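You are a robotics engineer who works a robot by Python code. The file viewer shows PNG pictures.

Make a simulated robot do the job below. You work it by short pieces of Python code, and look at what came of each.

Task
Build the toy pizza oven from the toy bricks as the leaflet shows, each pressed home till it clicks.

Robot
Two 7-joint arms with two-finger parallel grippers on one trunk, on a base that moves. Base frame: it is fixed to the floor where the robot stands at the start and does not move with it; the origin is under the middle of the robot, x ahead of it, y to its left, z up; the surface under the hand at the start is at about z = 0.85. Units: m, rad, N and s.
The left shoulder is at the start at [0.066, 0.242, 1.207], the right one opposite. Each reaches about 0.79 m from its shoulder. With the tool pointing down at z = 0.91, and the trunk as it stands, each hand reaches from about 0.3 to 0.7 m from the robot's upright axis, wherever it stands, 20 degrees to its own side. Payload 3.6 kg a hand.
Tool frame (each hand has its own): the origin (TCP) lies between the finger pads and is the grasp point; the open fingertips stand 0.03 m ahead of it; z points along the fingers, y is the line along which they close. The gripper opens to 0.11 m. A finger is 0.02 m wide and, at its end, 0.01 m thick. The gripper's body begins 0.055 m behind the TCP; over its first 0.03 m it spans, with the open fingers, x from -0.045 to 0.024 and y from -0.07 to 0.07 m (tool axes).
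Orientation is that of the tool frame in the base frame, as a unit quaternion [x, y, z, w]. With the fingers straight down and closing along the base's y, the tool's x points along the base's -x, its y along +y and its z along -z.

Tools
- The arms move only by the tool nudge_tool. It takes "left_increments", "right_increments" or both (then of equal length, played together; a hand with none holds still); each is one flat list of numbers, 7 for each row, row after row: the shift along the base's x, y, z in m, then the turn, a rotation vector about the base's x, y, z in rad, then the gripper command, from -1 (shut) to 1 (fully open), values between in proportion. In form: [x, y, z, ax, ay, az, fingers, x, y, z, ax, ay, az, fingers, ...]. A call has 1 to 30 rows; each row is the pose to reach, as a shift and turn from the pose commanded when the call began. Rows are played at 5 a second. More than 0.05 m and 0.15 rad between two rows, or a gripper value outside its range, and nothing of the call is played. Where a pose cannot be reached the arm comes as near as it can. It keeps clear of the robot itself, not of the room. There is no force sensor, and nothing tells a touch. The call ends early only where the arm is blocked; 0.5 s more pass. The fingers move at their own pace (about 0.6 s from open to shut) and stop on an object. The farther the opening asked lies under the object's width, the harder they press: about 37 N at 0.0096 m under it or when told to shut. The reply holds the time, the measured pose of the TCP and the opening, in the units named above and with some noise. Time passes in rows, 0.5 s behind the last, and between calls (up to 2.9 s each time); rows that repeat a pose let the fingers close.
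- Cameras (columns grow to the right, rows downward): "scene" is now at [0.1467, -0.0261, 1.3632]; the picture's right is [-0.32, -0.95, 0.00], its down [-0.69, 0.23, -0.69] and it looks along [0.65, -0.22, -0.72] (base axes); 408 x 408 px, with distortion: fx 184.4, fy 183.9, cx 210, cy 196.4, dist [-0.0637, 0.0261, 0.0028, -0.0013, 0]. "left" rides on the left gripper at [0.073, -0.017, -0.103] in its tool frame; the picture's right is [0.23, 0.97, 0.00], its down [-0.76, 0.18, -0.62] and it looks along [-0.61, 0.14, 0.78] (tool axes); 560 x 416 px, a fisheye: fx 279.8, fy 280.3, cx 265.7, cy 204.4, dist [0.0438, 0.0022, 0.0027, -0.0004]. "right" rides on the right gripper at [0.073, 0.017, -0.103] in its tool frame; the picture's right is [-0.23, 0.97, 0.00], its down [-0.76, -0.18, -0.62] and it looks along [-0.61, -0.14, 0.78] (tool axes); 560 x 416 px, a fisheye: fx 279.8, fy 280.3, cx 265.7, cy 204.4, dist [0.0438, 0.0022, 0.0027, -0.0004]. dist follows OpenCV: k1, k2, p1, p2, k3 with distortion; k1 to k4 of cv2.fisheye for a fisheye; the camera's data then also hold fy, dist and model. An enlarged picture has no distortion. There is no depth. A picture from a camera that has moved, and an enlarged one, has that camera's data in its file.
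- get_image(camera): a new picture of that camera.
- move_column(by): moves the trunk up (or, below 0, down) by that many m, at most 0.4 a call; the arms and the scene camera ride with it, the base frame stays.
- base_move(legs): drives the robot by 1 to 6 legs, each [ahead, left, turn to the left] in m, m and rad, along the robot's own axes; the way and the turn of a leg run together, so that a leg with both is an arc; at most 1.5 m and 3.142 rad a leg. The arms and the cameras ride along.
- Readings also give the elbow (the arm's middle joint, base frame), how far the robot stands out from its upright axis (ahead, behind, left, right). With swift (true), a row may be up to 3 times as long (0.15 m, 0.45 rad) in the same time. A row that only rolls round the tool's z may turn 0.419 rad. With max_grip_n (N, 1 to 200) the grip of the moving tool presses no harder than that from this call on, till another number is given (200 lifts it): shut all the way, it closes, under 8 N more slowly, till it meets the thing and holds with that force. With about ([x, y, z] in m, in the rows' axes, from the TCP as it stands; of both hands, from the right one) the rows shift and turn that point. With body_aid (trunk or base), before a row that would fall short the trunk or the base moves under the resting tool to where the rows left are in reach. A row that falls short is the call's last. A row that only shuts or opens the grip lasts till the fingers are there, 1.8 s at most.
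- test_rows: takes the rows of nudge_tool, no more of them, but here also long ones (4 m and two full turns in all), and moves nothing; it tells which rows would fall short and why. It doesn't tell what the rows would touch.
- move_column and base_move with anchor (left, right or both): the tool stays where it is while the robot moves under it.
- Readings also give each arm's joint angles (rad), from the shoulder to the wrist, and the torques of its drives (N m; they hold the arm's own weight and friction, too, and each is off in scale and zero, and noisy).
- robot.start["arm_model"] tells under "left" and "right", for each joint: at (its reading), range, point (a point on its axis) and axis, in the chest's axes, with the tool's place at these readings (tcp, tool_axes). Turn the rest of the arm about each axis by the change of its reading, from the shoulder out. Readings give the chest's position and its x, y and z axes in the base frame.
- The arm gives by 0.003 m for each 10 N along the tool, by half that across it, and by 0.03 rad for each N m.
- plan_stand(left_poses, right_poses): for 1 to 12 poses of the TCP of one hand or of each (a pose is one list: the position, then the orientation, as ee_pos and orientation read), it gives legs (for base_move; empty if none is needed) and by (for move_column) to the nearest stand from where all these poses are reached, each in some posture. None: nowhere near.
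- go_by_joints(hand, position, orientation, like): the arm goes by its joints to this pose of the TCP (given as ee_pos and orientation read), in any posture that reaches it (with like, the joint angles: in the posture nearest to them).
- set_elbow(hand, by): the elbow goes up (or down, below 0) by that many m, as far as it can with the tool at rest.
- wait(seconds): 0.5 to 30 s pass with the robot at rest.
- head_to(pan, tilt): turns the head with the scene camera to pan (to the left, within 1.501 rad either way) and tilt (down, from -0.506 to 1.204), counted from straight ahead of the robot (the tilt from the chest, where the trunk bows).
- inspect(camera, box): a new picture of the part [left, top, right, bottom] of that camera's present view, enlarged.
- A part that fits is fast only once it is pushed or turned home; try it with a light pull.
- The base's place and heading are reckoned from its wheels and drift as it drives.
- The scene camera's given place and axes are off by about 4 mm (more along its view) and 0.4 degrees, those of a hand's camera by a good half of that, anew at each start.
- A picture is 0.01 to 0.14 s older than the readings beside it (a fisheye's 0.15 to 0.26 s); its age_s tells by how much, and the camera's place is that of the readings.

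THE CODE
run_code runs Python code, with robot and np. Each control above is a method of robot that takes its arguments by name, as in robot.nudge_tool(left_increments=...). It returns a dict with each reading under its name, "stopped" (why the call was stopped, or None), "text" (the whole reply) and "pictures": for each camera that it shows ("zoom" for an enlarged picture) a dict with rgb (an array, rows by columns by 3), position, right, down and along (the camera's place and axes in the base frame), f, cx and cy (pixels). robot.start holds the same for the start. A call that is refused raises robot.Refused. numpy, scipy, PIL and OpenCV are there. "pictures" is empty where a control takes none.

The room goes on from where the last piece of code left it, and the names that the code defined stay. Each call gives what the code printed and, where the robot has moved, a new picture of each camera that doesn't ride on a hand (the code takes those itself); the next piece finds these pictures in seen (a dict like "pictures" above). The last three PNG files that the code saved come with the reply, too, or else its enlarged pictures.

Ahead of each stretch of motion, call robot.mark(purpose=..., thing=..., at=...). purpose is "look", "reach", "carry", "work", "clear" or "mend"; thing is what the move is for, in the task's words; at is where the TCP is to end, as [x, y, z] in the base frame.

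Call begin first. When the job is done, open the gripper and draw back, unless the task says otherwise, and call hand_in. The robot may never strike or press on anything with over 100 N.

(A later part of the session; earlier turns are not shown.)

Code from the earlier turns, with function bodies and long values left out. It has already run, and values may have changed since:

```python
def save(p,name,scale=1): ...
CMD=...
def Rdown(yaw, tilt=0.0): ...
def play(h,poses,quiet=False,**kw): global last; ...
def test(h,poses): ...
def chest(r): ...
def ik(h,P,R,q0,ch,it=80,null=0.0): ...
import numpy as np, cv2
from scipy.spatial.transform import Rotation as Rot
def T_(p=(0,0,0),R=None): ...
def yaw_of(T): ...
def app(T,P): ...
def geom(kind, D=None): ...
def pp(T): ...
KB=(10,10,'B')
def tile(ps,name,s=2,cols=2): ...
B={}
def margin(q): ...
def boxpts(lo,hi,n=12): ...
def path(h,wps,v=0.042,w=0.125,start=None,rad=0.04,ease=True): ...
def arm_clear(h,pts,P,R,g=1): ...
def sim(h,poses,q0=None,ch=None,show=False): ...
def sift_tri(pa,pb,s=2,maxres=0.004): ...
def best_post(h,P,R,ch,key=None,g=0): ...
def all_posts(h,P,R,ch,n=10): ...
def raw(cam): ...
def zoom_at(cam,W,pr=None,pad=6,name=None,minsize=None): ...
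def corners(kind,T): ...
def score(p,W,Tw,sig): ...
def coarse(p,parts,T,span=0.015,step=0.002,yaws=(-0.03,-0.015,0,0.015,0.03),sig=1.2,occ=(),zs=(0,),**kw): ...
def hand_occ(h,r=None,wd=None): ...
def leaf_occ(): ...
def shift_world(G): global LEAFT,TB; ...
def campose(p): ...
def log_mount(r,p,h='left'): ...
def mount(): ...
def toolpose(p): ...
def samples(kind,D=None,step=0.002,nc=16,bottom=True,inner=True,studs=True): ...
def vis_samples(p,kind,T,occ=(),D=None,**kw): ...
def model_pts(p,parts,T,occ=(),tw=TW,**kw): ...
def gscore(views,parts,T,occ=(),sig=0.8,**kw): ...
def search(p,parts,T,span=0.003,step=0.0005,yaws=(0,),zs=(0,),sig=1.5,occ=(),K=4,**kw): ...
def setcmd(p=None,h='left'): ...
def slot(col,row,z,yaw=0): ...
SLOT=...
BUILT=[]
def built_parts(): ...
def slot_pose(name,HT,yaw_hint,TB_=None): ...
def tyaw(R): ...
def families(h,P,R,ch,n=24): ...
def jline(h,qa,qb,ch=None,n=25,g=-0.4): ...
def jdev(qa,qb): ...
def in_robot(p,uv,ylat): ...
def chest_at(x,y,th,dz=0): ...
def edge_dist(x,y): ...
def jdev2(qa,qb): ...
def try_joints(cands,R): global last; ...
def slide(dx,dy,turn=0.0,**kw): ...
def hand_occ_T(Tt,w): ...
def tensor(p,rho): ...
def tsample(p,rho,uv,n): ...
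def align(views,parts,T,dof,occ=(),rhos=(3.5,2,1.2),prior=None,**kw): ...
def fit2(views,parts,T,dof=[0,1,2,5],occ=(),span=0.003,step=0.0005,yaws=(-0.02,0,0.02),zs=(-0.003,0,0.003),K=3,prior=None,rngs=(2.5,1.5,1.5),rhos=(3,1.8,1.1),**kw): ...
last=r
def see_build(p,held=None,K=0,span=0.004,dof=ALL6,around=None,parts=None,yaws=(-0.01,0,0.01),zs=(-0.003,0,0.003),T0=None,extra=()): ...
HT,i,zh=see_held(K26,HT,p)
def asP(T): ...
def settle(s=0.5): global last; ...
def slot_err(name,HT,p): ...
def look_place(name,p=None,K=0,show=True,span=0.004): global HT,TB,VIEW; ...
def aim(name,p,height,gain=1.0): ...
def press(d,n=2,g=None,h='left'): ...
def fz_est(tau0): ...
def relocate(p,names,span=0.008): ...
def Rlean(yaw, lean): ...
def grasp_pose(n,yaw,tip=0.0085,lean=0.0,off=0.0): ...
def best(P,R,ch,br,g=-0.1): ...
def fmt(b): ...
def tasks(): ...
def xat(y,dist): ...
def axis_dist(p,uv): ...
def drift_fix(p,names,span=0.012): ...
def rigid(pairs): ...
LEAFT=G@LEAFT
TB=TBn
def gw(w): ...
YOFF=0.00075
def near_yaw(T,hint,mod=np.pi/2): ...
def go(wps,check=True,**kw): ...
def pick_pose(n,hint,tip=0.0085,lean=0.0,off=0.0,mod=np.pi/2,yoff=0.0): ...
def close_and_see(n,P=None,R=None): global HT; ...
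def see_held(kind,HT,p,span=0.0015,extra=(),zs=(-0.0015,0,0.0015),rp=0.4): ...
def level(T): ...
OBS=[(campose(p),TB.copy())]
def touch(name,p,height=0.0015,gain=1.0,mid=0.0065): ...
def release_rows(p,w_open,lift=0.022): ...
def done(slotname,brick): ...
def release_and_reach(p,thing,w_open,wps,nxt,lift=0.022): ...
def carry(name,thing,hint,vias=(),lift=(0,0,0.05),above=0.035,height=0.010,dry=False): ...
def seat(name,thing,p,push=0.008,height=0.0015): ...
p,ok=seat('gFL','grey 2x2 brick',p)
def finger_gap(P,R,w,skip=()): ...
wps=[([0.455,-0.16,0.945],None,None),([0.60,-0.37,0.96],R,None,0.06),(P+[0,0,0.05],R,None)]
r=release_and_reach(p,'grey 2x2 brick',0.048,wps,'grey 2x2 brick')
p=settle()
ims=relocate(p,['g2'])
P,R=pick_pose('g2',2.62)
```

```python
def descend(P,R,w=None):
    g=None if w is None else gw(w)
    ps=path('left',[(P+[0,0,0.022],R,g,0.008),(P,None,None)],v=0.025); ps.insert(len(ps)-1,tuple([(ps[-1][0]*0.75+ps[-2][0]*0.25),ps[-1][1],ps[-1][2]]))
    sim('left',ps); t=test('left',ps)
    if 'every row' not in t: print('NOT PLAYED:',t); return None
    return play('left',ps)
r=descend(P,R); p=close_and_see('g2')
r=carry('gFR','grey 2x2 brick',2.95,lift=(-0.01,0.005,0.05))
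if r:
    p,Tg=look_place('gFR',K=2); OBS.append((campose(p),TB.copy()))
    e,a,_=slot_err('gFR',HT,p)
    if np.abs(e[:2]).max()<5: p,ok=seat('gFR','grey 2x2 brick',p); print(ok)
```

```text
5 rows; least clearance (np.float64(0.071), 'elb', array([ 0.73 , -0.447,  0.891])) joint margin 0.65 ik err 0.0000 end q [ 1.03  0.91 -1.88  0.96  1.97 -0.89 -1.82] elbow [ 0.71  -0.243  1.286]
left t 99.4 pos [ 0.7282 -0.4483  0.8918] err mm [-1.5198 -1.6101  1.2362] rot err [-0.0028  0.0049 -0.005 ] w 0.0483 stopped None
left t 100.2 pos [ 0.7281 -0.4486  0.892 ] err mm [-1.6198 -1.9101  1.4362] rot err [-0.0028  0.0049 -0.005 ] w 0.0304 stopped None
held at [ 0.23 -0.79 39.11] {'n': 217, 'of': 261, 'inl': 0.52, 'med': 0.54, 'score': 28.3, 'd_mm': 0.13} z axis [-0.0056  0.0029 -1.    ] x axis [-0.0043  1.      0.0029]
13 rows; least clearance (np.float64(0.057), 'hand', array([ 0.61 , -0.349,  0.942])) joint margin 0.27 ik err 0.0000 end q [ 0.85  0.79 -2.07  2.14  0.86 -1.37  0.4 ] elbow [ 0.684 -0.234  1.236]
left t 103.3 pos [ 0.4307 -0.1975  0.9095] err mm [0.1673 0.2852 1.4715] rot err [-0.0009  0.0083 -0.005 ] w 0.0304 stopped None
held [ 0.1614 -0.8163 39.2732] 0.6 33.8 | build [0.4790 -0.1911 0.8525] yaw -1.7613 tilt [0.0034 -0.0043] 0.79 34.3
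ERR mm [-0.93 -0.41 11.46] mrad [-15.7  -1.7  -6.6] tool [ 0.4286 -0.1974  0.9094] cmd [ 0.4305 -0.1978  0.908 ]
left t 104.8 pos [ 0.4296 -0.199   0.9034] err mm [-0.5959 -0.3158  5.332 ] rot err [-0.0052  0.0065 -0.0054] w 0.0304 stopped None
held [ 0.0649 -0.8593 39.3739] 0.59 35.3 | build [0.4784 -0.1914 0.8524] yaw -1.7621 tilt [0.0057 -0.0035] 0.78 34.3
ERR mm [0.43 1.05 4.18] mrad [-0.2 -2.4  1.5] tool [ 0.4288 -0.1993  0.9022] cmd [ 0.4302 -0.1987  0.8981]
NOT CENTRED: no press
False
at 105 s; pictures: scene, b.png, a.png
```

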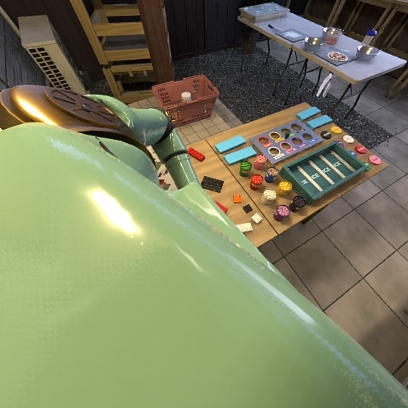

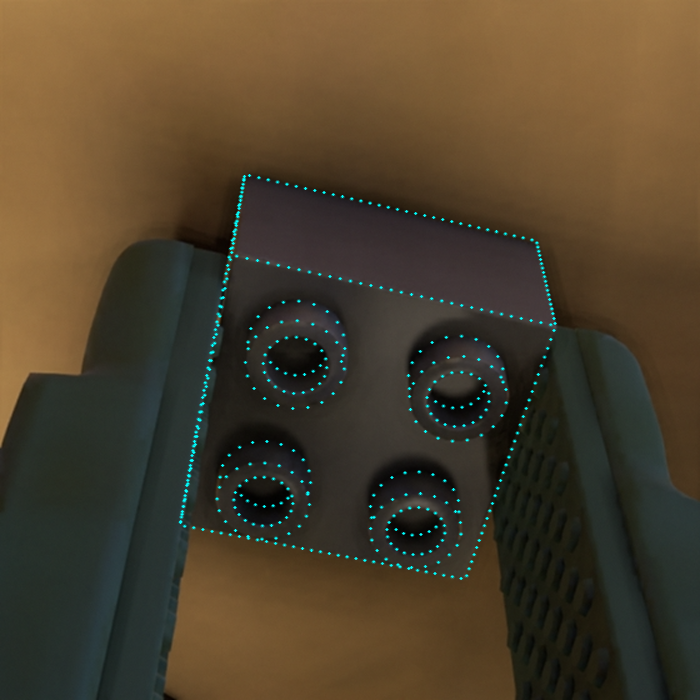

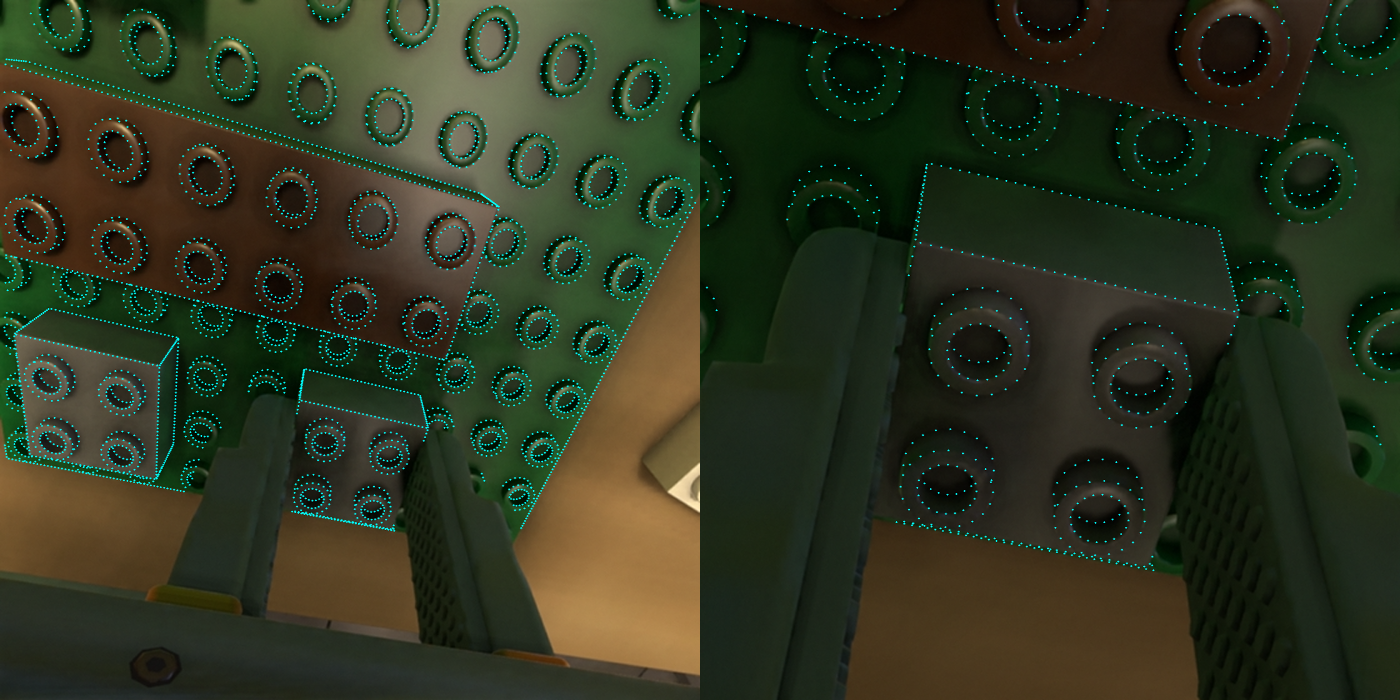

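```python
def reseat(name,p,gain=0.9,down=0.0012):
    """brick rests on the stud tops: ease off, shift by the measured error, set down again"""
    e,a,Tg=slot_err(name,HT,p); c=CMD['left']; g=c['g']; zt=toolpose(p)[2,3]
    d=-TB[:3,:3]@np.r_[e[:2],0]*1e-3*gain; R=Rot.from_rotvec([0,0,-a[2]*1e-3*(abs(a[2])>4)])*c['R']
    up=np.r_[c['p'][:2],c['p'][2]+0.0045]; dn=np.r_[(c['p']+d)[:2],c['p'][2]]
    return play('left',[(up,c['R'],g),(up+d,R,g),(up+d,R,g),((up+d+dn)/2,R,g),(dn,R,g)])
def finish(name,p,push=0.008):
    e,a,_=slot_err(name,HT,p)
    if np.abs(e[:2]).max()>0.5 or e[2]>3.9 or abs(a[2])>15:
        print('NOT CENTRED: no press'); return p,False
    press(push,3); p,Tg=look_place(name); e2,a2,_=slot_err(name,HT,p); print('drop %.2f mm'%(e[2]-e2[2]))
    return p,bool(e2[2]<0.7)
reseat('gFR',p); p,Tg=look_place('gFR'); p,ok=finish('gFR',p); print(ok)
```

```text
left t 106.5 pos [ 0.4293 -0.1986  0.9033] err mm [-0.0423 -0.4766  5.232 ] rot err [-0.0034  0.0044 -0.0054] w 0.0304 stopped None
held [ 0.1843 -0.9339 38.8009] 0.59 36.3 | build [0.4784 -0.1915 0.8524] yaw -1.7622 tilt [0.0058 -0.0045] 0.81 34.3
ERR mm [-0.08  0.92  4.77] mrad [-8.5 -2.4  1.2] tool [ 0.4286 -0.1989  0.9021] cmd [ 0.4293 -0.1981  0.8981]
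NOT CENTRED: no press
False
at 107 s; pictures: scene, a.png
```

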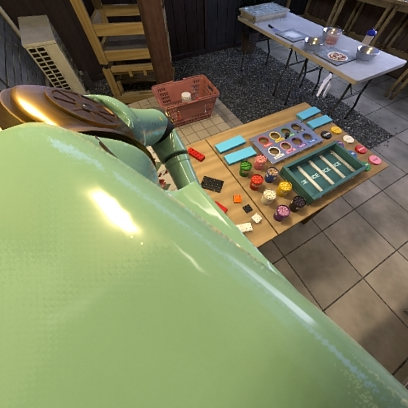

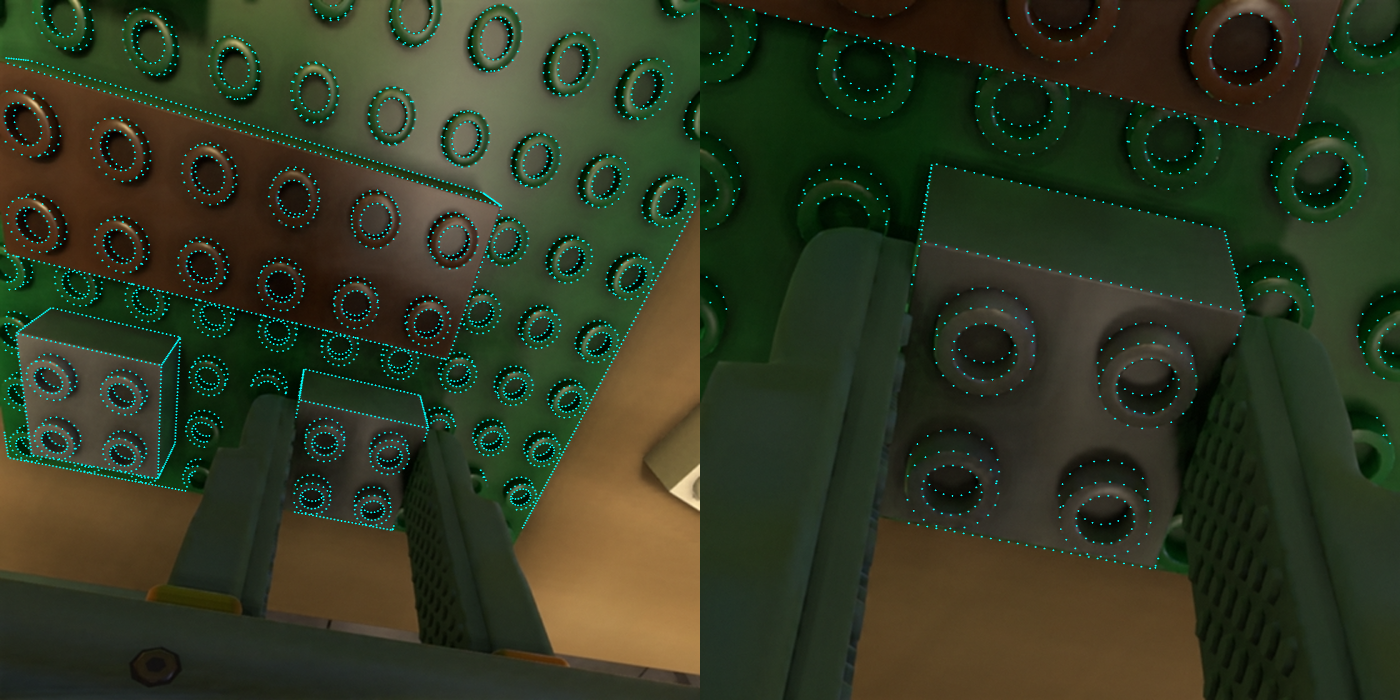

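```python
reseat('gFR',p,gain=1.2); p,Tg=look_place('gFR'); p,ok=finish('gFR',p); print(ok)
```

```text
left t 108.4 pos [ 0.4274 -0.1984  0.902 ] err mm [-0.8425 -0.3937  3.932 ] rot err [-0.0058  0.0006 -0.0054] w 0.0304 stopped None
held [ 0.1837 -0.9254 38.7514] 0.6 36.7 | build [0.4771 -0.1917 0.8522] yaw -1.7642 tilt [0.0049 -0.0048] 0.78 34.0
ERR mm [-0.   -0.03  3.61] mrad [-7.4 -4.4  3.7] tool [ 0.4262 -0.1987  0.9007] cmd [ 0.4282 -0.198   0.8981]
left t 109.8 pos [ 0.4279 -0.1981  0.8999] err mm [-0.3425 -0.0937  9.832 ] rot err [-0.0034  0.0044 -0.0054] w 0.0304 stopped None
held [-0.2045 -0.7607 39.5316] 0.65 34.5 | build [0.4770 -0.1910 0.8524] yaw -1.7656 tilt [0.0050 -0.0036] 0.79 34.6
ERR mm [ 0.21 -0.4  -0.3 ] mrad [-7.1 -2.2  2.6] tool [ 0.4261 -0.1981  0.8979] cmd [ 0.4282 -0.198   0.8901]
drop 3.91 mm
True
at 110 s; pictures: scene, a.png
```

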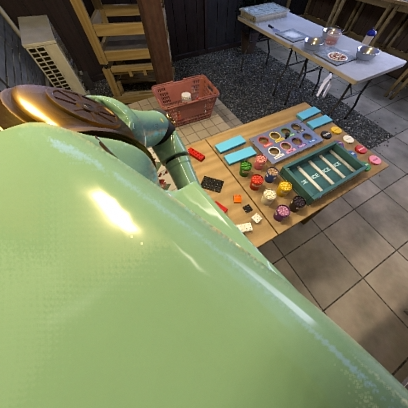

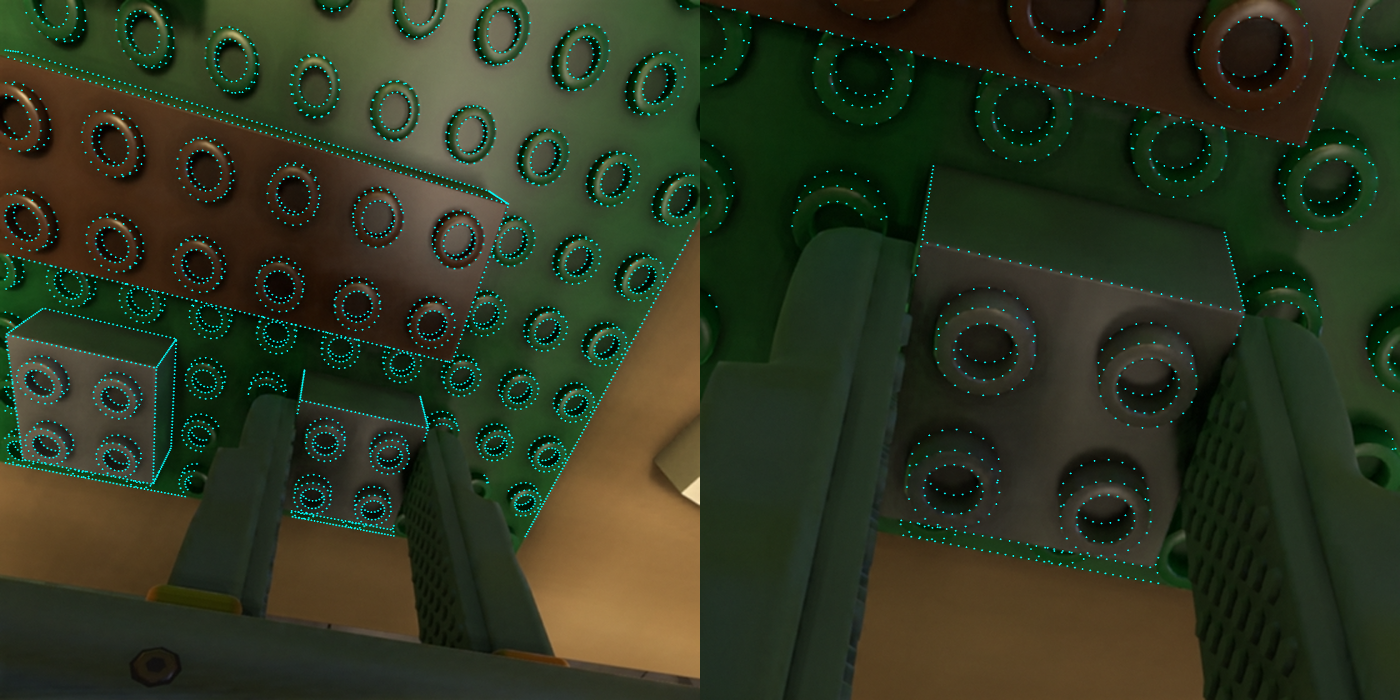

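```python
import inspect as _ins
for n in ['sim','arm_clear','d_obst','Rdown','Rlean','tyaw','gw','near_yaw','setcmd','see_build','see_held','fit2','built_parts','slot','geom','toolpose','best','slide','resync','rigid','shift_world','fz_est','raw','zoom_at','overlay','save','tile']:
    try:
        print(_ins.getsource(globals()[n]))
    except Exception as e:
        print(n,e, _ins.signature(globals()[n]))
for k,(kind,T) in SLOT.items(): print(k,kind,np.round(T[:3,3]*1000,1),round(yaw_of(T),2))
```

```text
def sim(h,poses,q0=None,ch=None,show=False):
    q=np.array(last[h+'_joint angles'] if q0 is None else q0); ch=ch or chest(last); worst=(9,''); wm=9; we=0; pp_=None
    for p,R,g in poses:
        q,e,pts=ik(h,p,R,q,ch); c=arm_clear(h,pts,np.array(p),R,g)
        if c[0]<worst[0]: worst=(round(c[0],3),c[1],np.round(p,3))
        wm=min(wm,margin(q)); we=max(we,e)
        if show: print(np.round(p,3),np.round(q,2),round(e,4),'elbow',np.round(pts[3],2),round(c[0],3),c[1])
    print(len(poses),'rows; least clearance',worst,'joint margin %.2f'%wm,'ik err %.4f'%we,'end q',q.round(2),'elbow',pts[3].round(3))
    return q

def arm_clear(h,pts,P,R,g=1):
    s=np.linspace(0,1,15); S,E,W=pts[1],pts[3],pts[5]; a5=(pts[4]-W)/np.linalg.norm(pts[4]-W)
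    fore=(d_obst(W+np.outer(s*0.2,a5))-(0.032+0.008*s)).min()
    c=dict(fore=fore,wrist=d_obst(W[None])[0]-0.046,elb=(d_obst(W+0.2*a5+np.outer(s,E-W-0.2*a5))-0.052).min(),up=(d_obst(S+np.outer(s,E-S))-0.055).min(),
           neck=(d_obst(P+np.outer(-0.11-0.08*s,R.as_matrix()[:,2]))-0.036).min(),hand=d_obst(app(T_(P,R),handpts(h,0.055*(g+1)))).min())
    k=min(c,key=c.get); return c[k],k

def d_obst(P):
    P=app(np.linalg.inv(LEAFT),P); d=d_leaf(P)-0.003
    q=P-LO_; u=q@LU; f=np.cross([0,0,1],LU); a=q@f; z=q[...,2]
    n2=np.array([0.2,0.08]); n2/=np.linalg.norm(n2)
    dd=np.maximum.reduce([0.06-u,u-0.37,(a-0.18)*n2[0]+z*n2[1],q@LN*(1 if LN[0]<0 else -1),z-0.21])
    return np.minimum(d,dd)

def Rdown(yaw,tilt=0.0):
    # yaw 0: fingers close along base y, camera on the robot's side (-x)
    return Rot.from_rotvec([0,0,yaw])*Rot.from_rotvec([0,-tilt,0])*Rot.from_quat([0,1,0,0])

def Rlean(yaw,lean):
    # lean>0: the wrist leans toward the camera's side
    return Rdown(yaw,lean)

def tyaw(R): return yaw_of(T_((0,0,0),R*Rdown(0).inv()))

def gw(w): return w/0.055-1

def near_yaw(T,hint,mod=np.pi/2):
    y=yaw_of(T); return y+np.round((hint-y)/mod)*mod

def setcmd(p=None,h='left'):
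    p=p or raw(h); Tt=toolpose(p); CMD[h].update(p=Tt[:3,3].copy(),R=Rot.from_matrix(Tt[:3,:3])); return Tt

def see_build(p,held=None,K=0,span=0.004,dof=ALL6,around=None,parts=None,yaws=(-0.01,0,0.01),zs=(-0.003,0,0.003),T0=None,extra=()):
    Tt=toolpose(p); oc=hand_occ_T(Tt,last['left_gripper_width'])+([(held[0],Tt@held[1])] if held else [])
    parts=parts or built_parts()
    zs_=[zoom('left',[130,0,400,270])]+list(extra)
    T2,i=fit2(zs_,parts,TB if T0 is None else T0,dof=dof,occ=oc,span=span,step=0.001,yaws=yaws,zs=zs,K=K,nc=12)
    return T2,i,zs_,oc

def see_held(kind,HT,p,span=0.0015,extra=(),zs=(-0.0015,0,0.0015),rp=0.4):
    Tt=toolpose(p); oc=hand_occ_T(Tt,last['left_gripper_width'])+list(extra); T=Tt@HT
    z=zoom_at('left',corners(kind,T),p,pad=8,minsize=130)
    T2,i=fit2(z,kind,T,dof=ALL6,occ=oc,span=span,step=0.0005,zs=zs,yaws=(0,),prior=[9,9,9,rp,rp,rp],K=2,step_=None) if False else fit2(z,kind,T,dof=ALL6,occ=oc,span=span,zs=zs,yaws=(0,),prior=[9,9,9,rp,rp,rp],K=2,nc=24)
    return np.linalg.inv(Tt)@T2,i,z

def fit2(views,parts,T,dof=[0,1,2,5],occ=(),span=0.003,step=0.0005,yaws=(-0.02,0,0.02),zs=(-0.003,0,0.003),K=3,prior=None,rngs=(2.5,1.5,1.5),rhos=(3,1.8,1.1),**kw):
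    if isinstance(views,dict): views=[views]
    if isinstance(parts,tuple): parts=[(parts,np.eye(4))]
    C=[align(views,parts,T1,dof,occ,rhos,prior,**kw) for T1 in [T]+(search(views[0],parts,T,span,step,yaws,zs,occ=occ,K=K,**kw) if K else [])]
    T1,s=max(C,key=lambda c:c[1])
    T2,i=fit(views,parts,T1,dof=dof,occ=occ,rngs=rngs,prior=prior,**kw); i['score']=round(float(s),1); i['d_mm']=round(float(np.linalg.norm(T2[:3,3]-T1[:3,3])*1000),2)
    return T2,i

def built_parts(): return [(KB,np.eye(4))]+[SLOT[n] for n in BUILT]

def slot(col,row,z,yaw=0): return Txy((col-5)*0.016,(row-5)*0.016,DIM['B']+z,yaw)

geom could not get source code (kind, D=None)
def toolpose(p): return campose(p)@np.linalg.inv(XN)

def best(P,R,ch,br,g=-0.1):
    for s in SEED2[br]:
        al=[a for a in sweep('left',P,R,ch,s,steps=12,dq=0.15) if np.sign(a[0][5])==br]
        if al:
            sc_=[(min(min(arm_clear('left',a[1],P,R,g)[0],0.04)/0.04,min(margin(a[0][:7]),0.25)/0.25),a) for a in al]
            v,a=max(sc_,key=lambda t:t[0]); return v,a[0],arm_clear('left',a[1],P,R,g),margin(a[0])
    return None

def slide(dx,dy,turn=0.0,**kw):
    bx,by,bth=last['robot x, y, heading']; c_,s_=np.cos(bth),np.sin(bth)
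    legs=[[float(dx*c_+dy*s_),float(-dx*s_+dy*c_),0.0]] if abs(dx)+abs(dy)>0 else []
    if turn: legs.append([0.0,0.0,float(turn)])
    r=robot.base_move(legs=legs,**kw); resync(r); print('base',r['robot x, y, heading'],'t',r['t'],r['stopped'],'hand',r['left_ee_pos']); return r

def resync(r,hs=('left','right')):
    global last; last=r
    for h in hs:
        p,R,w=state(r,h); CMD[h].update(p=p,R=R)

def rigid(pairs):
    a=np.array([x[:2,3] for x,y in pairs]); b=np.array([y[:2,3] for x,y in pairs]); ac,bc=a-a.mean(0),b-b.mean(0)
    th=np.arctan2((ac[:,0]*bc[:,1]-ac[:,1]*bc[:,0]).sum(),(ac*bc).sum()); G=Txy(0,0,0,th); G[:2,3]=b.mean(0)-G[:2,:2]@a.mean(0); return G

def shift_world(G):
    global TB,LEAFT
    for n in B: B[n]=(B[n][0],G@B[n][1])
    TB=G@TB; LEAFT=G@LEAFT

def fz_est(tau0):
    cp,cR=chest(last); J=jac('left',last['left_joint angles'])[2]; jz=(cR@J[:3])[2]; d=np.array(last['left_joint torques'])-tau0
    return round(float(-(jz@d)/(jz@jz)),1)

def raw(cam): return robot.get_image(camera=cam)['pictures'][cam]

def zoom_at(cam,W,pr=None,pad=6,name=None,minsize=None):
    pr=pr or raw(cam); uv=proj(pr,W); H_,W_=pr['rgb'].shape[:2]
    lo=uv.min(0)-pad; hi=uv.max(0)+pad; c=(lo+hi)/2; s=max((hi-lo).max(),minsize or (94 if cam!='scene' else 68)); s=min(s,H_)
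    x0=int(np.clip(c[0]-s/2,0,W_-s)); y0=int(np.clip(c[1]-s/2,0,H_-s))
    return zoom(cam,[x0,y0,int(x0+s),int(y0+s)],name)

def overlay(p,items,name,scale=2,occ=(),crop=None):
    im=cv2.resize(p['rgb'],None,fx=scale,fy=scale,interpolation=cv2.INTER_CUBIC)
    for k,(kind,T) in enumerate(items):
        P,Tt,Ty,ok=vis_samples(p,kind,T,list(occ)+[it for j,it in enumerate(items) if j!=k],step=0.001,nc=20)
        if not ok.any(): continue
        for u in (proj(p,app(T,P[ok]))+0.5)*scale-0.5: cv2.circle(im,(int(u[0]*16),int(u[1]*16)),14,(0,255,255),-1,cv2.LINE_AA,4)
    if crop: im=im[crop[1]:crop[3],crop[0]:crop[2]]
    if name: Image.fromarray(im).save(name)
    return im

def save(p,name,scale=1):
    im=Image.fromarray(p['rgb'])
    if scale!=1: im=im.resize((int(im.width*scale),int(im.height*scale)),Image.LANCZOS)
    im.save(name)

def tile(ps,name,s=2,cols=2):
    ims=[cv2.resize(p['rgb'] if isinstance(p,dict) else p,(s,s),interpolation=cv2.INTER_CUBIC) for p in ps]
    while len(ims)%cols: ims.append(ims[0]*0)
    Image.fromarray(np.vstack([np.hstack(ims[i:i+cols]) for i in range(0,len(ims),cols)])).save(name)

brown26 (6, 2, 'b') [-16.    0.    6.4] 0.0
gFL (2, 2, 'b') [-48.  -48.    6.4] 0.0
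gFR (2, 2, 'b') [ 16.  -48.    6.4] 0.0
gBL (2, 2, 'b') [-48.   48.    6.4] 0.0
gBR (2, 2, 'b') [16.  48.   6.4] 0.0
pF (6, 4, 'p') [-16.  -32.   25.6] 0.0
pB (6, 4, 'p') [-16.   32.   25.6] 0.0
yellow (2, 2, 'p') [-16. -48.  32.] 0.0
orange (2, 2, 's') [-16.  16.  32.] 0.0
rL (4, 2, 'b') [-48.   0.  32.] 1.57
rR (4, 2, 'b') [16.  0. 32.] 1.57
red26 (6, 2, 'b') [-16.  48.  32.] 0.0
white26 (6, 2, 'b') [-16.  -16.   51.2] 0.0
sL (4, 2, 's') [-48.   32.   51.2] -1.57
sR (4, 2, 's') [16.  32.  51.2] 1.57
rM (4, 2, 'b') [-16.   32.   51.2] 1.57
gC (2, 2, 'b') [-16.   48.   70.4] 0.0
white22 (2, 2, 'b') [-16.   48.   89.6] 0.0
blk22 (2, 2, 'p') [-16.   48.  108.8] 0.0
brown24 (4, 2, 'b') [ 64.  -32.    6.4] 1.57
at 110 s; pictures: none, as the robot has not moved
```

```python
print(CMD['left'], YOFF, last['left_joint angles'], last['left_ee_pos'])
for n,(k,T) in B.items(): print(n,k,pp(T))
print(pp(TB)); print(LEAFT)
save(p,'a.png',2)
```

```text
{'p': array([ 0.4282, -0.198 ,  0.8901]), 'R': Rotation.from_matrix(array([[ 0.984 , -0.1779,  0.0098],
                            [-0.1779, -0.984 , -0.0031],
                            [ 0.0102,  0.0013, -0.9999]])), 'g': np.float64(-1.0)} 0.00075 [0.822, 0.77, -2.049, 2.1, 0.852, -1.372, 0.394] [0.4279, -0.1981, 0.8999]
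red26 (6, 2, 'b') [0.8257 -0.4441 0.8520] yaw -2.9325 tilt [-0.0000 -0.0000]
red22 (2, 2, 'b') [0.7511 -0.3622 0.8514] yaw -1.6978 tilt [-0.0000 -0.0000]
g2 (2, 2, 'b') [0.7301 -0.4460 0.8521] yaw -2.0960 tilt [-0.0000 -0.0000]
blkR (6, 4, 'p') [0.6433 -0.3979 0.8533] yaw -2.5839 tilt [-0.0000 -0.0000]
slopeR (4, 2, 's') [0.5295 -0.3466 0.8535] yaw 0.2198 tilt [0.0000 0.0000]
orange (2, 2, 's') [0.5122 -0.4305 0.8520] yaw -2.2633 tilt [-0.0000 -0.0000]
blk22 (2, 2, 'p') [0.4535 -0.4345 0.8520] yaw -1.7565 tilt [-0.0000 -0.0000]
white26 (6, 2, 'b') [0.4081 -0.3437 0.8530] yaw -2.0590 tilt [-0.0000 -0.0000]
white22 (2, 2, 'b') [0.3976 -0.4266 0.8520] yaw -1.5505 tilt [0.0000 0.0000]
blkL (6, 4, 'p') [0.5497 0.0805 0.8520] yaw 0.2164 tilt [0.0000 0.0000]
brown24 (4, 2, 'b') [0.5375 -0.0568 0.8520] yaw -0.6421 tilt [0.0000 0.0000]
slopeL (4, 2, 's') [0.4492 -0.0386 0.8520] yaw 1.8764 tilt [0.0000 0.0000]
yellow (2, 2, 'p') [0.8893 -0.1029 0.8520] yaw -0.3898 tilt [0.0000 0.0000]
redA (4, 2, 'b') [0.9176 0.0409 0.8520] yaw 1.6524 tilt [0.0000 0.0000]
redB (4, 2, 'b') [0.9649 0.1495 0.8520] yaw 1.6256 tilt [0.0000 0.0000]
g5 (2, 2, 'b') [0.9350 -0.0365 0.8520] yaw -0.2369 tilt [0.0000 0.0000]
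red24 (4, 2, 'b') [0.8693 -0.3312 0.8520] yaw 0.5670 tilt [0.0000 0.0000]
g1 (2, 2, 'b') [0.7993 -0.3116 0.8516] yaw -0.1087 tilt [0.0000 0.0000]
[0.4770 -0.1910 0.8524] yaw -1.7656 tilt [0.0050 -0.0036]
[[ 0.9999  0.0173  0.      0.0048]
 [-0.0173  0.9999  0.     -0.0007]
 [ 0.      0.      1.      0.    ]
 [ 0.      0.      0.      1.    ]]
at 110 s; pictures: a.png
```

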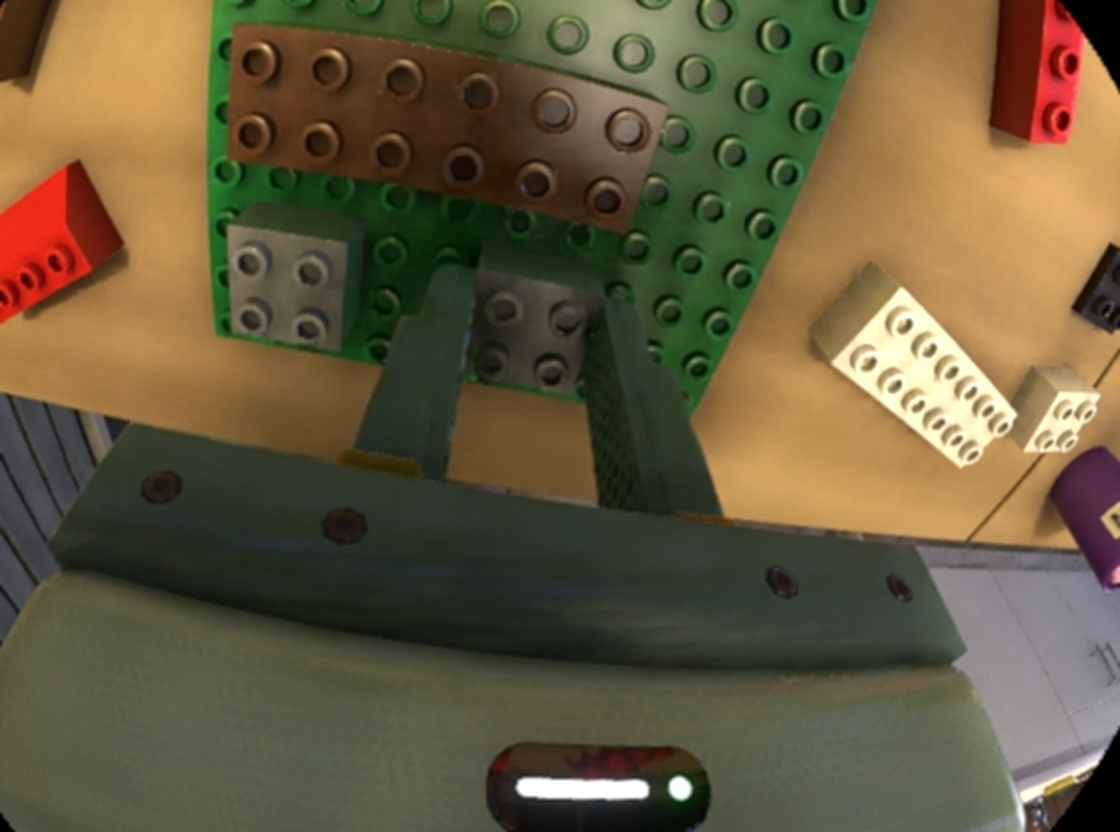

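```python
done('gFR','g2'); print(BUILT)
ch=chest(last)
for yw in (1.46,3.03,4.6):
    for ln in (-0.35,-0.22,-0.1,0,0.1,0.22,0.35):
        P,R=pick_pose('g1',yw,lean=ln)
        b=best(P,R,ch,-1,gw(0.048))
        print(yw,ln,P.round(3),None if b is None else (round(b[0],2),b[1].round(2),(round(b[2][0],3),b[2][1]),round(b[3],2)), finger_gap(P,R,0.048,['g1'])[:1])
```

```text
['brown26', 'gBL', 'gFL', 'gFR']
1.46 -0.35 [ 0.8   -0.301  0.888] (np.float64(-0.37), array([ 0.86,  1.34, -2.05,  1.37,  2.76, -0.04,  2.  ]), (np.float64(-0.015), 'fore'), 0.11) [(9.4, 'red24')]
1.46 -0.22 [ 0.799 -0.305  0.889] (np.float64(-0.35), array([ 1.05,  1.3 , -2.22,  1.35,  1.93, -0.2 ,  2.96]), (np.float64(-0.014), 'fore'), 0.04) [(9.1, 'red24')]
1.46 -0.1 [ 0.799 -0.309  0.89 ] (np.float64(-0.31), array([ 1.3 ,  1.19, -2.57,  1.31,  2.17, -0.28,  2.9 ]), (np.float64(-0.012), 'fore'), 0.0) [(9.0, 'red24')]
1.46 0 [ 0.799 -0.312  0.89 ] (np.float64(-0.01), array([ 1.31,  1.14, -2.57,  1.26,  2.2 , -0.42,  2.99]), (np.float64(-0.0), 'fore'), 0.0) [(8.9, 'red24')]
1.46 0.1 [ 0.798 -0.314  0.89 ] (np.float64(-0.15), array([ 0.55,  1.21, -1.35,  1.19,  1.76, -0.97, -3.  ]), (np.float64(-0.006), 'fore'), 0.0) [(7.8, 'red24')]
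1.46 0.22 [ 0.798 -0.318  0.889] (0.1, array([ 0.66,  1.14, -1.45,  1.08,  1.84, -1.14, -2.98]), (np.float64(0.004), 'fore'), 0.03) [(6.2, 'red24')]
1.46 0.35 [ 0.797 -0.322  0.888] (0.19, array([ 0.7 ,  1.04, -1.43,  0.93,  1.89, -1.34, -2.96]), (np.float64(0.012), 'fore'), 0.05) [(4.1, 'red24')]
3.03 -0.35 [ 0.789 -0.311  0.888] (np.float64(0.05), array([ 1.26,  1.12, -2.47,  1.48,  1.02, -0.7 , -0.43]), (np.float64(0.002), 'wrist'), 0.1) [(10.7, 'red22')]
3.03 -0.22 [ 0.793 -0.312  0.889] (np.float64(-0.07), array([ 1.28,  1.15, -2.48,  1.42,  1.26, -0.54, -0.77]), (np.float64(-0.003), 'fore'), 0.08) [(13.0, 'red22')]
3.03 -0.1 [ 0.796 -0.312  0.89 ] (np.float64(-0.18), array([ 1.28,  1.17, -2.48,  1.34,  1.68, -0.45, -1.23]), (np.float64(-0.007), 'fore'), 0.08) [(15.2, 'red22')]
3.03 0 [ 0.799 -0.312  0.89 ] (np.float64(-0.0), array([ 1.29,  1.15, -2.53,  1.25,  2.17, -0.44, -1.71]), (np.float64(-0.0), 'fore'), 0.04) [(16.6, 'red22')]
3.03 0.1 [ 0.802 -0.313  0.89 ] (np.float64(0.26), array([ 1.21,  1.15, -2.45,  1.15,  2.54, -0.55, -2.03]), (np.float64(0.01), 'fore'), 0.12) [(16.7, 'red22')]
3.03 0.22 [ 0.806 -0.313  0.889] (np.float64(0.55), array([ 1.01,  1.16, -2.17,  0.99,  2.72, -0.78, -2.17]), (np.float64(0.022), 'fore'), 0.15) [(16.9, 'red22')]
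3.03 0.35 [ 0.809 -0.313  0.888] (np.float64(0.63), array([ 0.63,  1.11, -1.53,  0.74,  2.64, -1.14, -2.14]), (np.float64(0.025), 'fore'), 0.22) [(17.2, 'red22')]
4.6 -0.35 [ 0.799 -0.322  0.888] (np.float64(0.6), array([ 1.15,  0.95, -2.37,  0.92,  2.38, -1.01, -0.01]), (np.float64(0.024), 'hand'), 0.2) [(3.1, 'red24')]
4.6 -0.22 [ 0.799 -0.318  0.889] (np.float64(0.64), array([ 1.18,  1.05, -2.36,  1.08,  2.24, -0.82, -0.01]), (np.float64(0.026), 'hand'), 0.21) [(5.3, 'red24')]
4.6 -0.1 [ 0.8   -0.315  0.89 ] (np.float64(0.34), array([ 1.25,  1.11, -2.46,  1.18,  2.19, -0.61, -0.07]), (np.float64(0.014), 'fore'), 0.11) [(6.9, 'red24')]
4.6 0 [ 0.8   -0.312  0.89 ] (np.float64(0.0), array([ 1.3 ,  1.14, -2.54,  1.25,  2.19, -0.43, -0.15]), (np.float64(0.0), 'fore'), 0.02) [(8.0, 'red24')]
4.6 0.1 [ 0.8   -0.309  0.89 ] (np.float64(-0.29), array([ 1.28,  1.2 , -2.53,  1.3 ,  2.15, -0.29, -0.22]), (np.float64(-0.012), 'fore'), 0.04) [(8.0, 'red24')]
4.6 0.22 [ 0.801 -0.305  0.889] (np.float64(-0.31), array([ 0.71,  1.34, -1.78,  1.34,  1.78, -0.31, -0.09]), (np.float64(-0.012), 'fore'), 0.79) [(8.2, 'red24')]
4.6 0.35 [ 0.801 -0.301  0.888] (np.float64(-0.34), array([ 0.85,  1.34, -2.05,  1.36,  2.79, -0.05, -1.18]), (np.float64(-0.014), 'fore'), 0.07) [(8.5, 'red24')]
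at 110 s; pictures: none, as the robot has not moved
```

```python
rel=release_rows(p,0.048)
st=dict(p=rel[-1][0],R=rel[-1][1],g=rel[-1][2])
for yw,ln in ((3.03,0.22),(3.03,0.3),(3.03,0.35),(4.6,-0.22),(4.6,-0.3)):
    P,R=pick_pose('g1',yw,tip=0.0095,lean=ln)
    Rm=Rot.from_rotvec((R*st['R'].inv()).as_rotvec()*0.6)*st['R']
    ps=path('left',[(st['p']+[0.02,-0.02,0.03],None,None,0.03),([0.66,-0.36,0.96],Rm,None,0.06),(P+[0,0,0.05],R,None,0.01),(P,None,None)],start=st)
    print(yw,ln); sim('left',rel+ps)
print(last['left_elbow'] if 'left_elbow' in last else [k for k in last])
```

```text
3.03 0.22
18 rows; least clearance (np.float64(-0.0), 'hand', array([ 0.758, -0.328,  0.947])) joint margin 0.28 ik err 0.0001 end q [ 0.87  1.19 -1.92  0.99  2.55 -0.83 -2.08] elbow [ 0.759 -0.168  1.308]
3.03 0.3
18 rows; least clearance (np.float64(0.005), 'hand', array([ 0.76 , -0.329,  0.946])) joint margin 0.12 ik err 0.0001 end q [ 0.83  1.14 -1.88  0.85  2.74 -0.98 -2.18] elbow [ 0.752 -0.173  1.295]
3.03 0.35
18 rows; least clearance (np.float64(0.008), 'hand', array([ 0.761, -0.329,  0.946])) joint margin 0.01 ik err 0.0001 end q [ 0.79  1.1  -1.86  0.75  2.85 -1.08 -2.23] elbow [ 0.746 -0.177  1.284]
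4.6 -0.22
22 rows; least clearance (np.float64(-0.003), 'hand', array([ 0.793, -0.32 ,  0.941])) joint margin 0.28 ik err 0.0001 end q [ 0.93  1.13 -1.89  1.08  2.   -0.99  0.1 ] elbow [ 0.75  -0.187  1.304]
4.6 -0.3
22 rows; least clearance (np.float64(-0.0), 'hand', array([ 0.792, -0.322,  0.941])) joint margin 0.28 ik err 0.0001 end q [ 0.94  1.07 -1.89  0.99  2.06 -1.11  0.11] elbow [ 0.74  -0.2    1.295]
[0.6762, -0.233, 1.2241]
at 110 s; pictures: none, as the robot has not moved
```

```python
import io, contextlib
def simq(poses,q0=None,ch=None):
    q=np.array(last['left_joint angles'] if q0 is None else q0); ch=ch or chest(last); worst=(9,'',None); wm=9; we=0
    for p_,R,g in poses:
        q,e,pts=ik('left',p_,R,q,ch); c=arm_clear('left',pts,np.array(p_),R,g)
        if c[0]<worst[0]: worst=(round(float(c[0]),3),c[1],np.round(p_,3))
        wm=min(wm,margin(q)); we=max(we,e)
    return worst,round(float(wm),2),round(float(we),4),q.round(2),pts[3].round(3)
for yw,ln in ((3.03,0.22),(3.03,0.28),(4.6,-0.22),(4.6,-0.3)):
    P,R=pick_pose('g1',yw,tip=0.0095,lean=ln)
    Rm=Rot.from_rotvec((R*st['R'].inv()).as_rotvec()*0.7)*st['R']
    for hz in (0.03,):
        ps=path('left',[(st['p']+[0.02,-0.02,0.03],None,None,0.03),([0.64,-0.37,0.95],Rm,None,0.06),([0.79,-0.375,0.93],R,None,0.04),(P+[0,-0.008,hz],R,None,0.01),(P,None,None)],start=st)
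        print(yw,ln,hz,len(ps),simq(rel+ps))
P,R=pick_pose('g1',3.03,tip=0.0095,lean=0.25)
Rm=Rot.from_rotvec((R*st['R'].inv()).as_rotvec()*0.7)*st['R']
ps=path('left',[(st['p']+[0.02,-0.02,0.03],None,None,0.03),([0.64,-0.37,0.95],Rm,None,0.06),([0.79,-0.375,0.93],R,None,0.04),(P+[0,-0.008,0.03],R,None,0.01),(P,None,None)],start=st)
sim('left',rel+ps,show=True)
```

```text
3.03 0.22 0.03 14 ((0.021, 'fore', array([ 0.806, -0.313,  0.89 ])), 0.29, 0.0001, array([ 0.83,  1.2 , -1.84,  0.99,  2.51, -0.85, -2.05]), array([ 0.76 , -0.164,  1.305]))
3.03 0.28 0.03 14 ((0.025, 'fore', array([ 0.807, -0.313,  0.89 ])), 0.22, 0.0001, array([ 0.79,  1.16, -1.81,  0.89,  2.64, -0.95, -2.13]), array([ 0.755, -0.167,  1.296]))
4.6 -0.22 0.03 17 ((0.015, 'fore', array([ 0.799, -0.318,  0.89 ])), 0.29, 0.0001, array([ 0.9 ,  1.13, -1.84,  1.08,  1.98, -1.01,  0.11]), array([ 0.75 , -0.184,  1.302]))
4.6 -0.3 0.03 17 ((0.016, 'hand', array([ 0.799, -0.325,  0.906])), 0.29, 0.0001, array([ 0.91,  1.07, -1.84,  0.99,  2.04, -1.13,  0.12]), array([ 0.74 , -0.197,  1.293]))
[ 0.428 -0.198  0.898] [ 0.82  0.77 -2.05  2.09  0.86 -1.37  0.4 ] 0.0 elbow [ 0.68 -0.23  1.23] 0.097 up
[ 0.428 -0.198  0.898] [ 0.82  0.77 -2.05  2.09  0.86 -1.37  0.4 ] 0.0 elbow [ 0.68 -0.23  1.23] 0.097 up
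[ 0.428 -0.198  0.898] [ 0.82  0.77 -2.05  2.09  0.86 -1.37  0.4 ] 0.0 elbow [ 0.68 -0.23  1.23] 0.097 up
[ 0.428 -0.198  0.906] [ 0.83  0.78 -2.05  2.12  0.87 -1.39  0.4 ] 0.0001 elbow [ 0.68 -0.23  1.23] 0.097 up
[ 0.428 -0.198  0.92 ] [ 0.85  0.79 -2.04  2.17  0.9  -1.43  0.42] 0.0 elbow [ 0.68 -0.23  1.24] 0.099 up
[ 0.44  -0.209  0.937] [ 0.91  0.85 -2.04  2.22  0.94 -1.43  0.38] 0.0 elbow [ 0.7  -0.23  1.26] 0.105 up
[ 0.467 -0.233  0.95 ] [ 0.98  0.96 -2.03  2.23  0.99 -1.33  0.23] 0.0 elbow [ 0.72 -0.22  1.28] 0.113 elb
[ 0.498 -0.257  0.95 ] [ 1.04  1.06 -2.03  2.17  1.04 -1.18  0.03] 0.0 elbow [ 0.74 -0.21  1.3 ] 0.108 elb
[ 0.528 -0.281  0.95 ] [ 1.09  1.13 -2.03  2.09  1.12 -1.05 -0.18] 0.0001 elbow [ 0.75 -0.2   1.32] 0.081 hand
[ 0.559 -0.306  0.95 ] [ 1.14  1.18 -2.03  1.99  1.25 -0.95 -0.41] 0.0001 elbow [ 0.76 -0.19  1.33] 0.059 hand
[ 0.589 -0.33   0.95 ] [ 1.18  1.2  -2.03  1.87  1.42 -0.88 -0.65] 0.0001 elbow [ 0.76 -0.19  1.34] 0.056 hand
[ 0.622 -0.352  0.949] [ 1.19  1.21 -2.02  1.74  1.62 -0.84 -0.9 ] 0.0001 elbow [ 0.76 -0.19  1.34] 0.051 hand
[ 0.658 -0.366  0.947] [ 1.19  1.22 -2.    1.59  1.82 -0.83 -1.15] 0.0001 elbow [ 0.76 -0.18  1.34] 0.044 hand
[ 0.696 -0.372  0.942] [ 1.15  1.22 -1.97  1.44  2.02 -0.85 -1.39] 0.0001 elbow [ 0.76 -0.18  1.34] 0.045 hand
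[ 0.735 -0.373  0.937] [ 1.09  1.21 -1.93  1.27  2.21 -0.9  -1.61] 0.0001 elbow [ 0.76 -0.18  1.33] 0.042 hand
[ 0.774 -0.371  0.932] [ 1.02  1.19 -1.87  1.08  2.39 -0.97 -1.81] 0.0 elbow [ 0.76 -0.18  1.32] 0.046 hand
[ 0.799 -0.345  0.925] [ 0.95  1.21 -1.85  1.02  2.48 -0.98 -1.94] 0.0001 elbow [ 0.76 -0.17  1.32] 0.045 fore
[ 0.807 -0.317  0.905] [ 0.86  1.22 -1.84  1.01  2.53 -0.91 -2.04] 0.0 elbow [ 0.76 -0.16  1.31] 0.031 hand
[ 0.807 -0.313  0.89 ] [ 0.81  1.18 -1.82  0.94  2.58 -0.9  -2.1 ] 0.0 elbow [ 0.76 -0.17  1.3 ] 0.023 fore
19 rows; least clearance (np.float64(0.023), 'fore', array([ 0.807, -0.313,  0.89 ])) joint margin 0.29 ik err 0.0001 end q [ 0.81  1.18 -1.82  0.94  2.58 -0.9  -2.1 ] elbow [ 0.758 -0.165  1.301]
at 110 s; pictures: none, as the robot has not moved
```

```python
P,R=pick_pose('g1',3.03,tip=0.0095,lean=0.25)
Rm=Rot.from_rotvec((R*st['R'].inv()).as_rotvec()*0.7)*st['R']
r=release_and_reach(p,'grey 2x2 brick (front right)',0.048,[(st['p']+[0.02,-0.02,0.03],None,None,0.03),([0.64,-0.37,0.95],Rm,None,0.06),([0.78,-0.372,0.935],R,None,0.04),(P+[0,-0.025,0.035],R,None)],'grey 2x2 brick')
p=settle(); setcmd(p); o=relocate(p,['g1','red24','red22']); tile([p['rgb'][:, 72:488]]+o,'a.png',600)
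print(last['left_joint angles'],last['left_elbow'])
```

```text
17 rows; least clearance (np.float64(0.04), 'hand', array([ 0.762, -0.37 ,  0.937])) joint margin 0.29 ik err 0.0001 end q [ 0.94  1.23 -1.85  1.01  2.5  -0.98 -1.97] elbow [ 0.764 -0.168  1.322]
left t 114.9 pos [ 0.8076 -0.3385  0.9267] err mm [ 0.9999 -0.3636  1.4978] rot err [-0.0015  0.0053 -0.002 ] w 0.0483 stopped None
g1 [0.8031 -0.3089 0.8515] yaw -0.1113 tilt [0.0000 0.0000] moved mm [ 3.8  2.7 -0.1] 0.63 45.1
red24 [0.8729 -0.3284 0.8513] yaw 0.5669 tilt [0.0000 0.0000] moved mm [ 3.6  2.9 -0.7] 0.85 42.9
red22 [0.7550 -0.3592 0.8511] yaw -1.6985 tilt [-0.0000 -0.0000] moved mm [ 3.8  3.  -0.3] 0.63 47.5
[0.873, 1.236, -1.745, 1.018, 2.459, -1.0, -1.951] [0.7695, -0.1645, 1.3188]
at 115 s; pictures: scene, a.png
```

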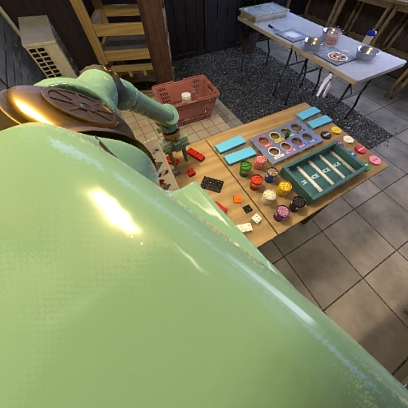

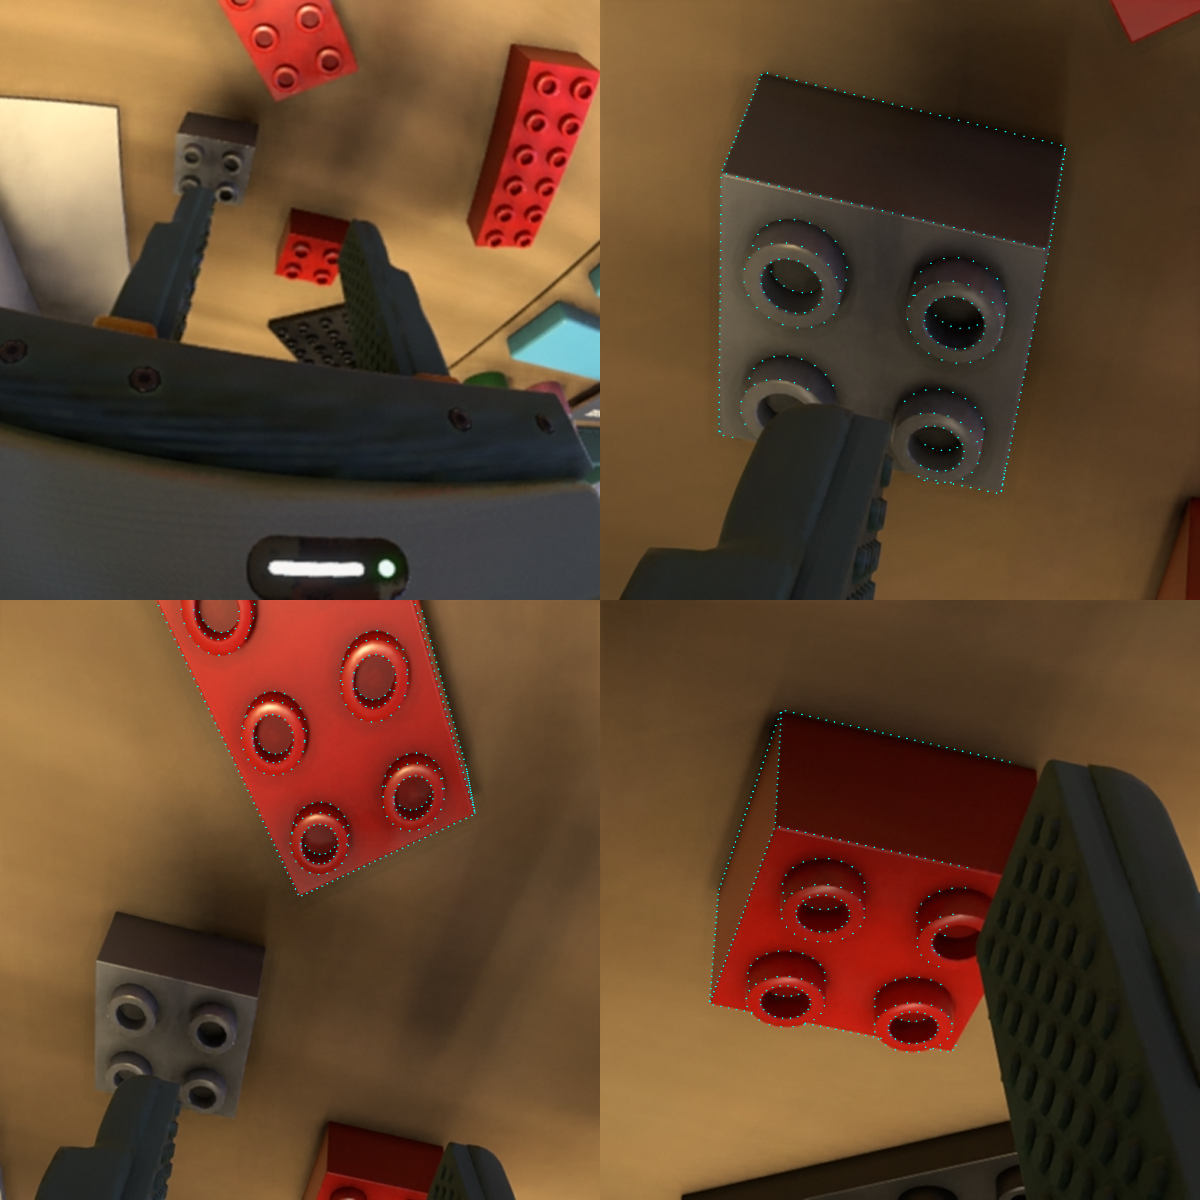

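```python
P,R=pick_pose('g1',3.03,tip=0.0095,lean=0.25); print(P,finger_gap(P,R,0.048,['g1']))
robot.mark(purpose='reach',thing='grey 2x2 brick',at=list(map(float,P)))
r=descend(P,R)
if r is not None and not r['stopped']: p=close_and_see('g1')
```

```text
[ 0.8104 -0.3104  0.8901] [(16.8, 'red22'), (22.8, 'red24'), (82.3, 'red26')]
5 rows; least clearance (np.float64(0.024), 'hand', array([ 0.81, -0.31,  0.89])) joint margin 0.32 ik err 0.0000 end q [ 0.75  1.19 -1.73  0.94  2.54 -0.92 -2.09] elbow [ 0.76  -0.161  1.298]
left t 116.9 pos [ 0.8111 -0.3089  0.893 ] err mm [0.6841 1.5472 2.9458] rot err [-0.0015  0.0053  0.0005] w 0.0483 stopped None
left t 117.8 pos [ 0.8127 -0.3097  0.8918] err mm [2.2841 0.7472 1.7458] rot err [-0.0015  0.0053  0.0005] w 0.0303 stopped None
held at [ 3.01 -0.93 39.65] {'n': 208, 'of': 245, 'inl': 0.58, 'med': 0.5, 'score': 32.5, 'd_mm': 0.24} z axis [-0.2523  0.0048 -0.9676] x axis [ 0.9676 -0.0012 -0.2523]
at 118 s; pictures: scene, b.png
```

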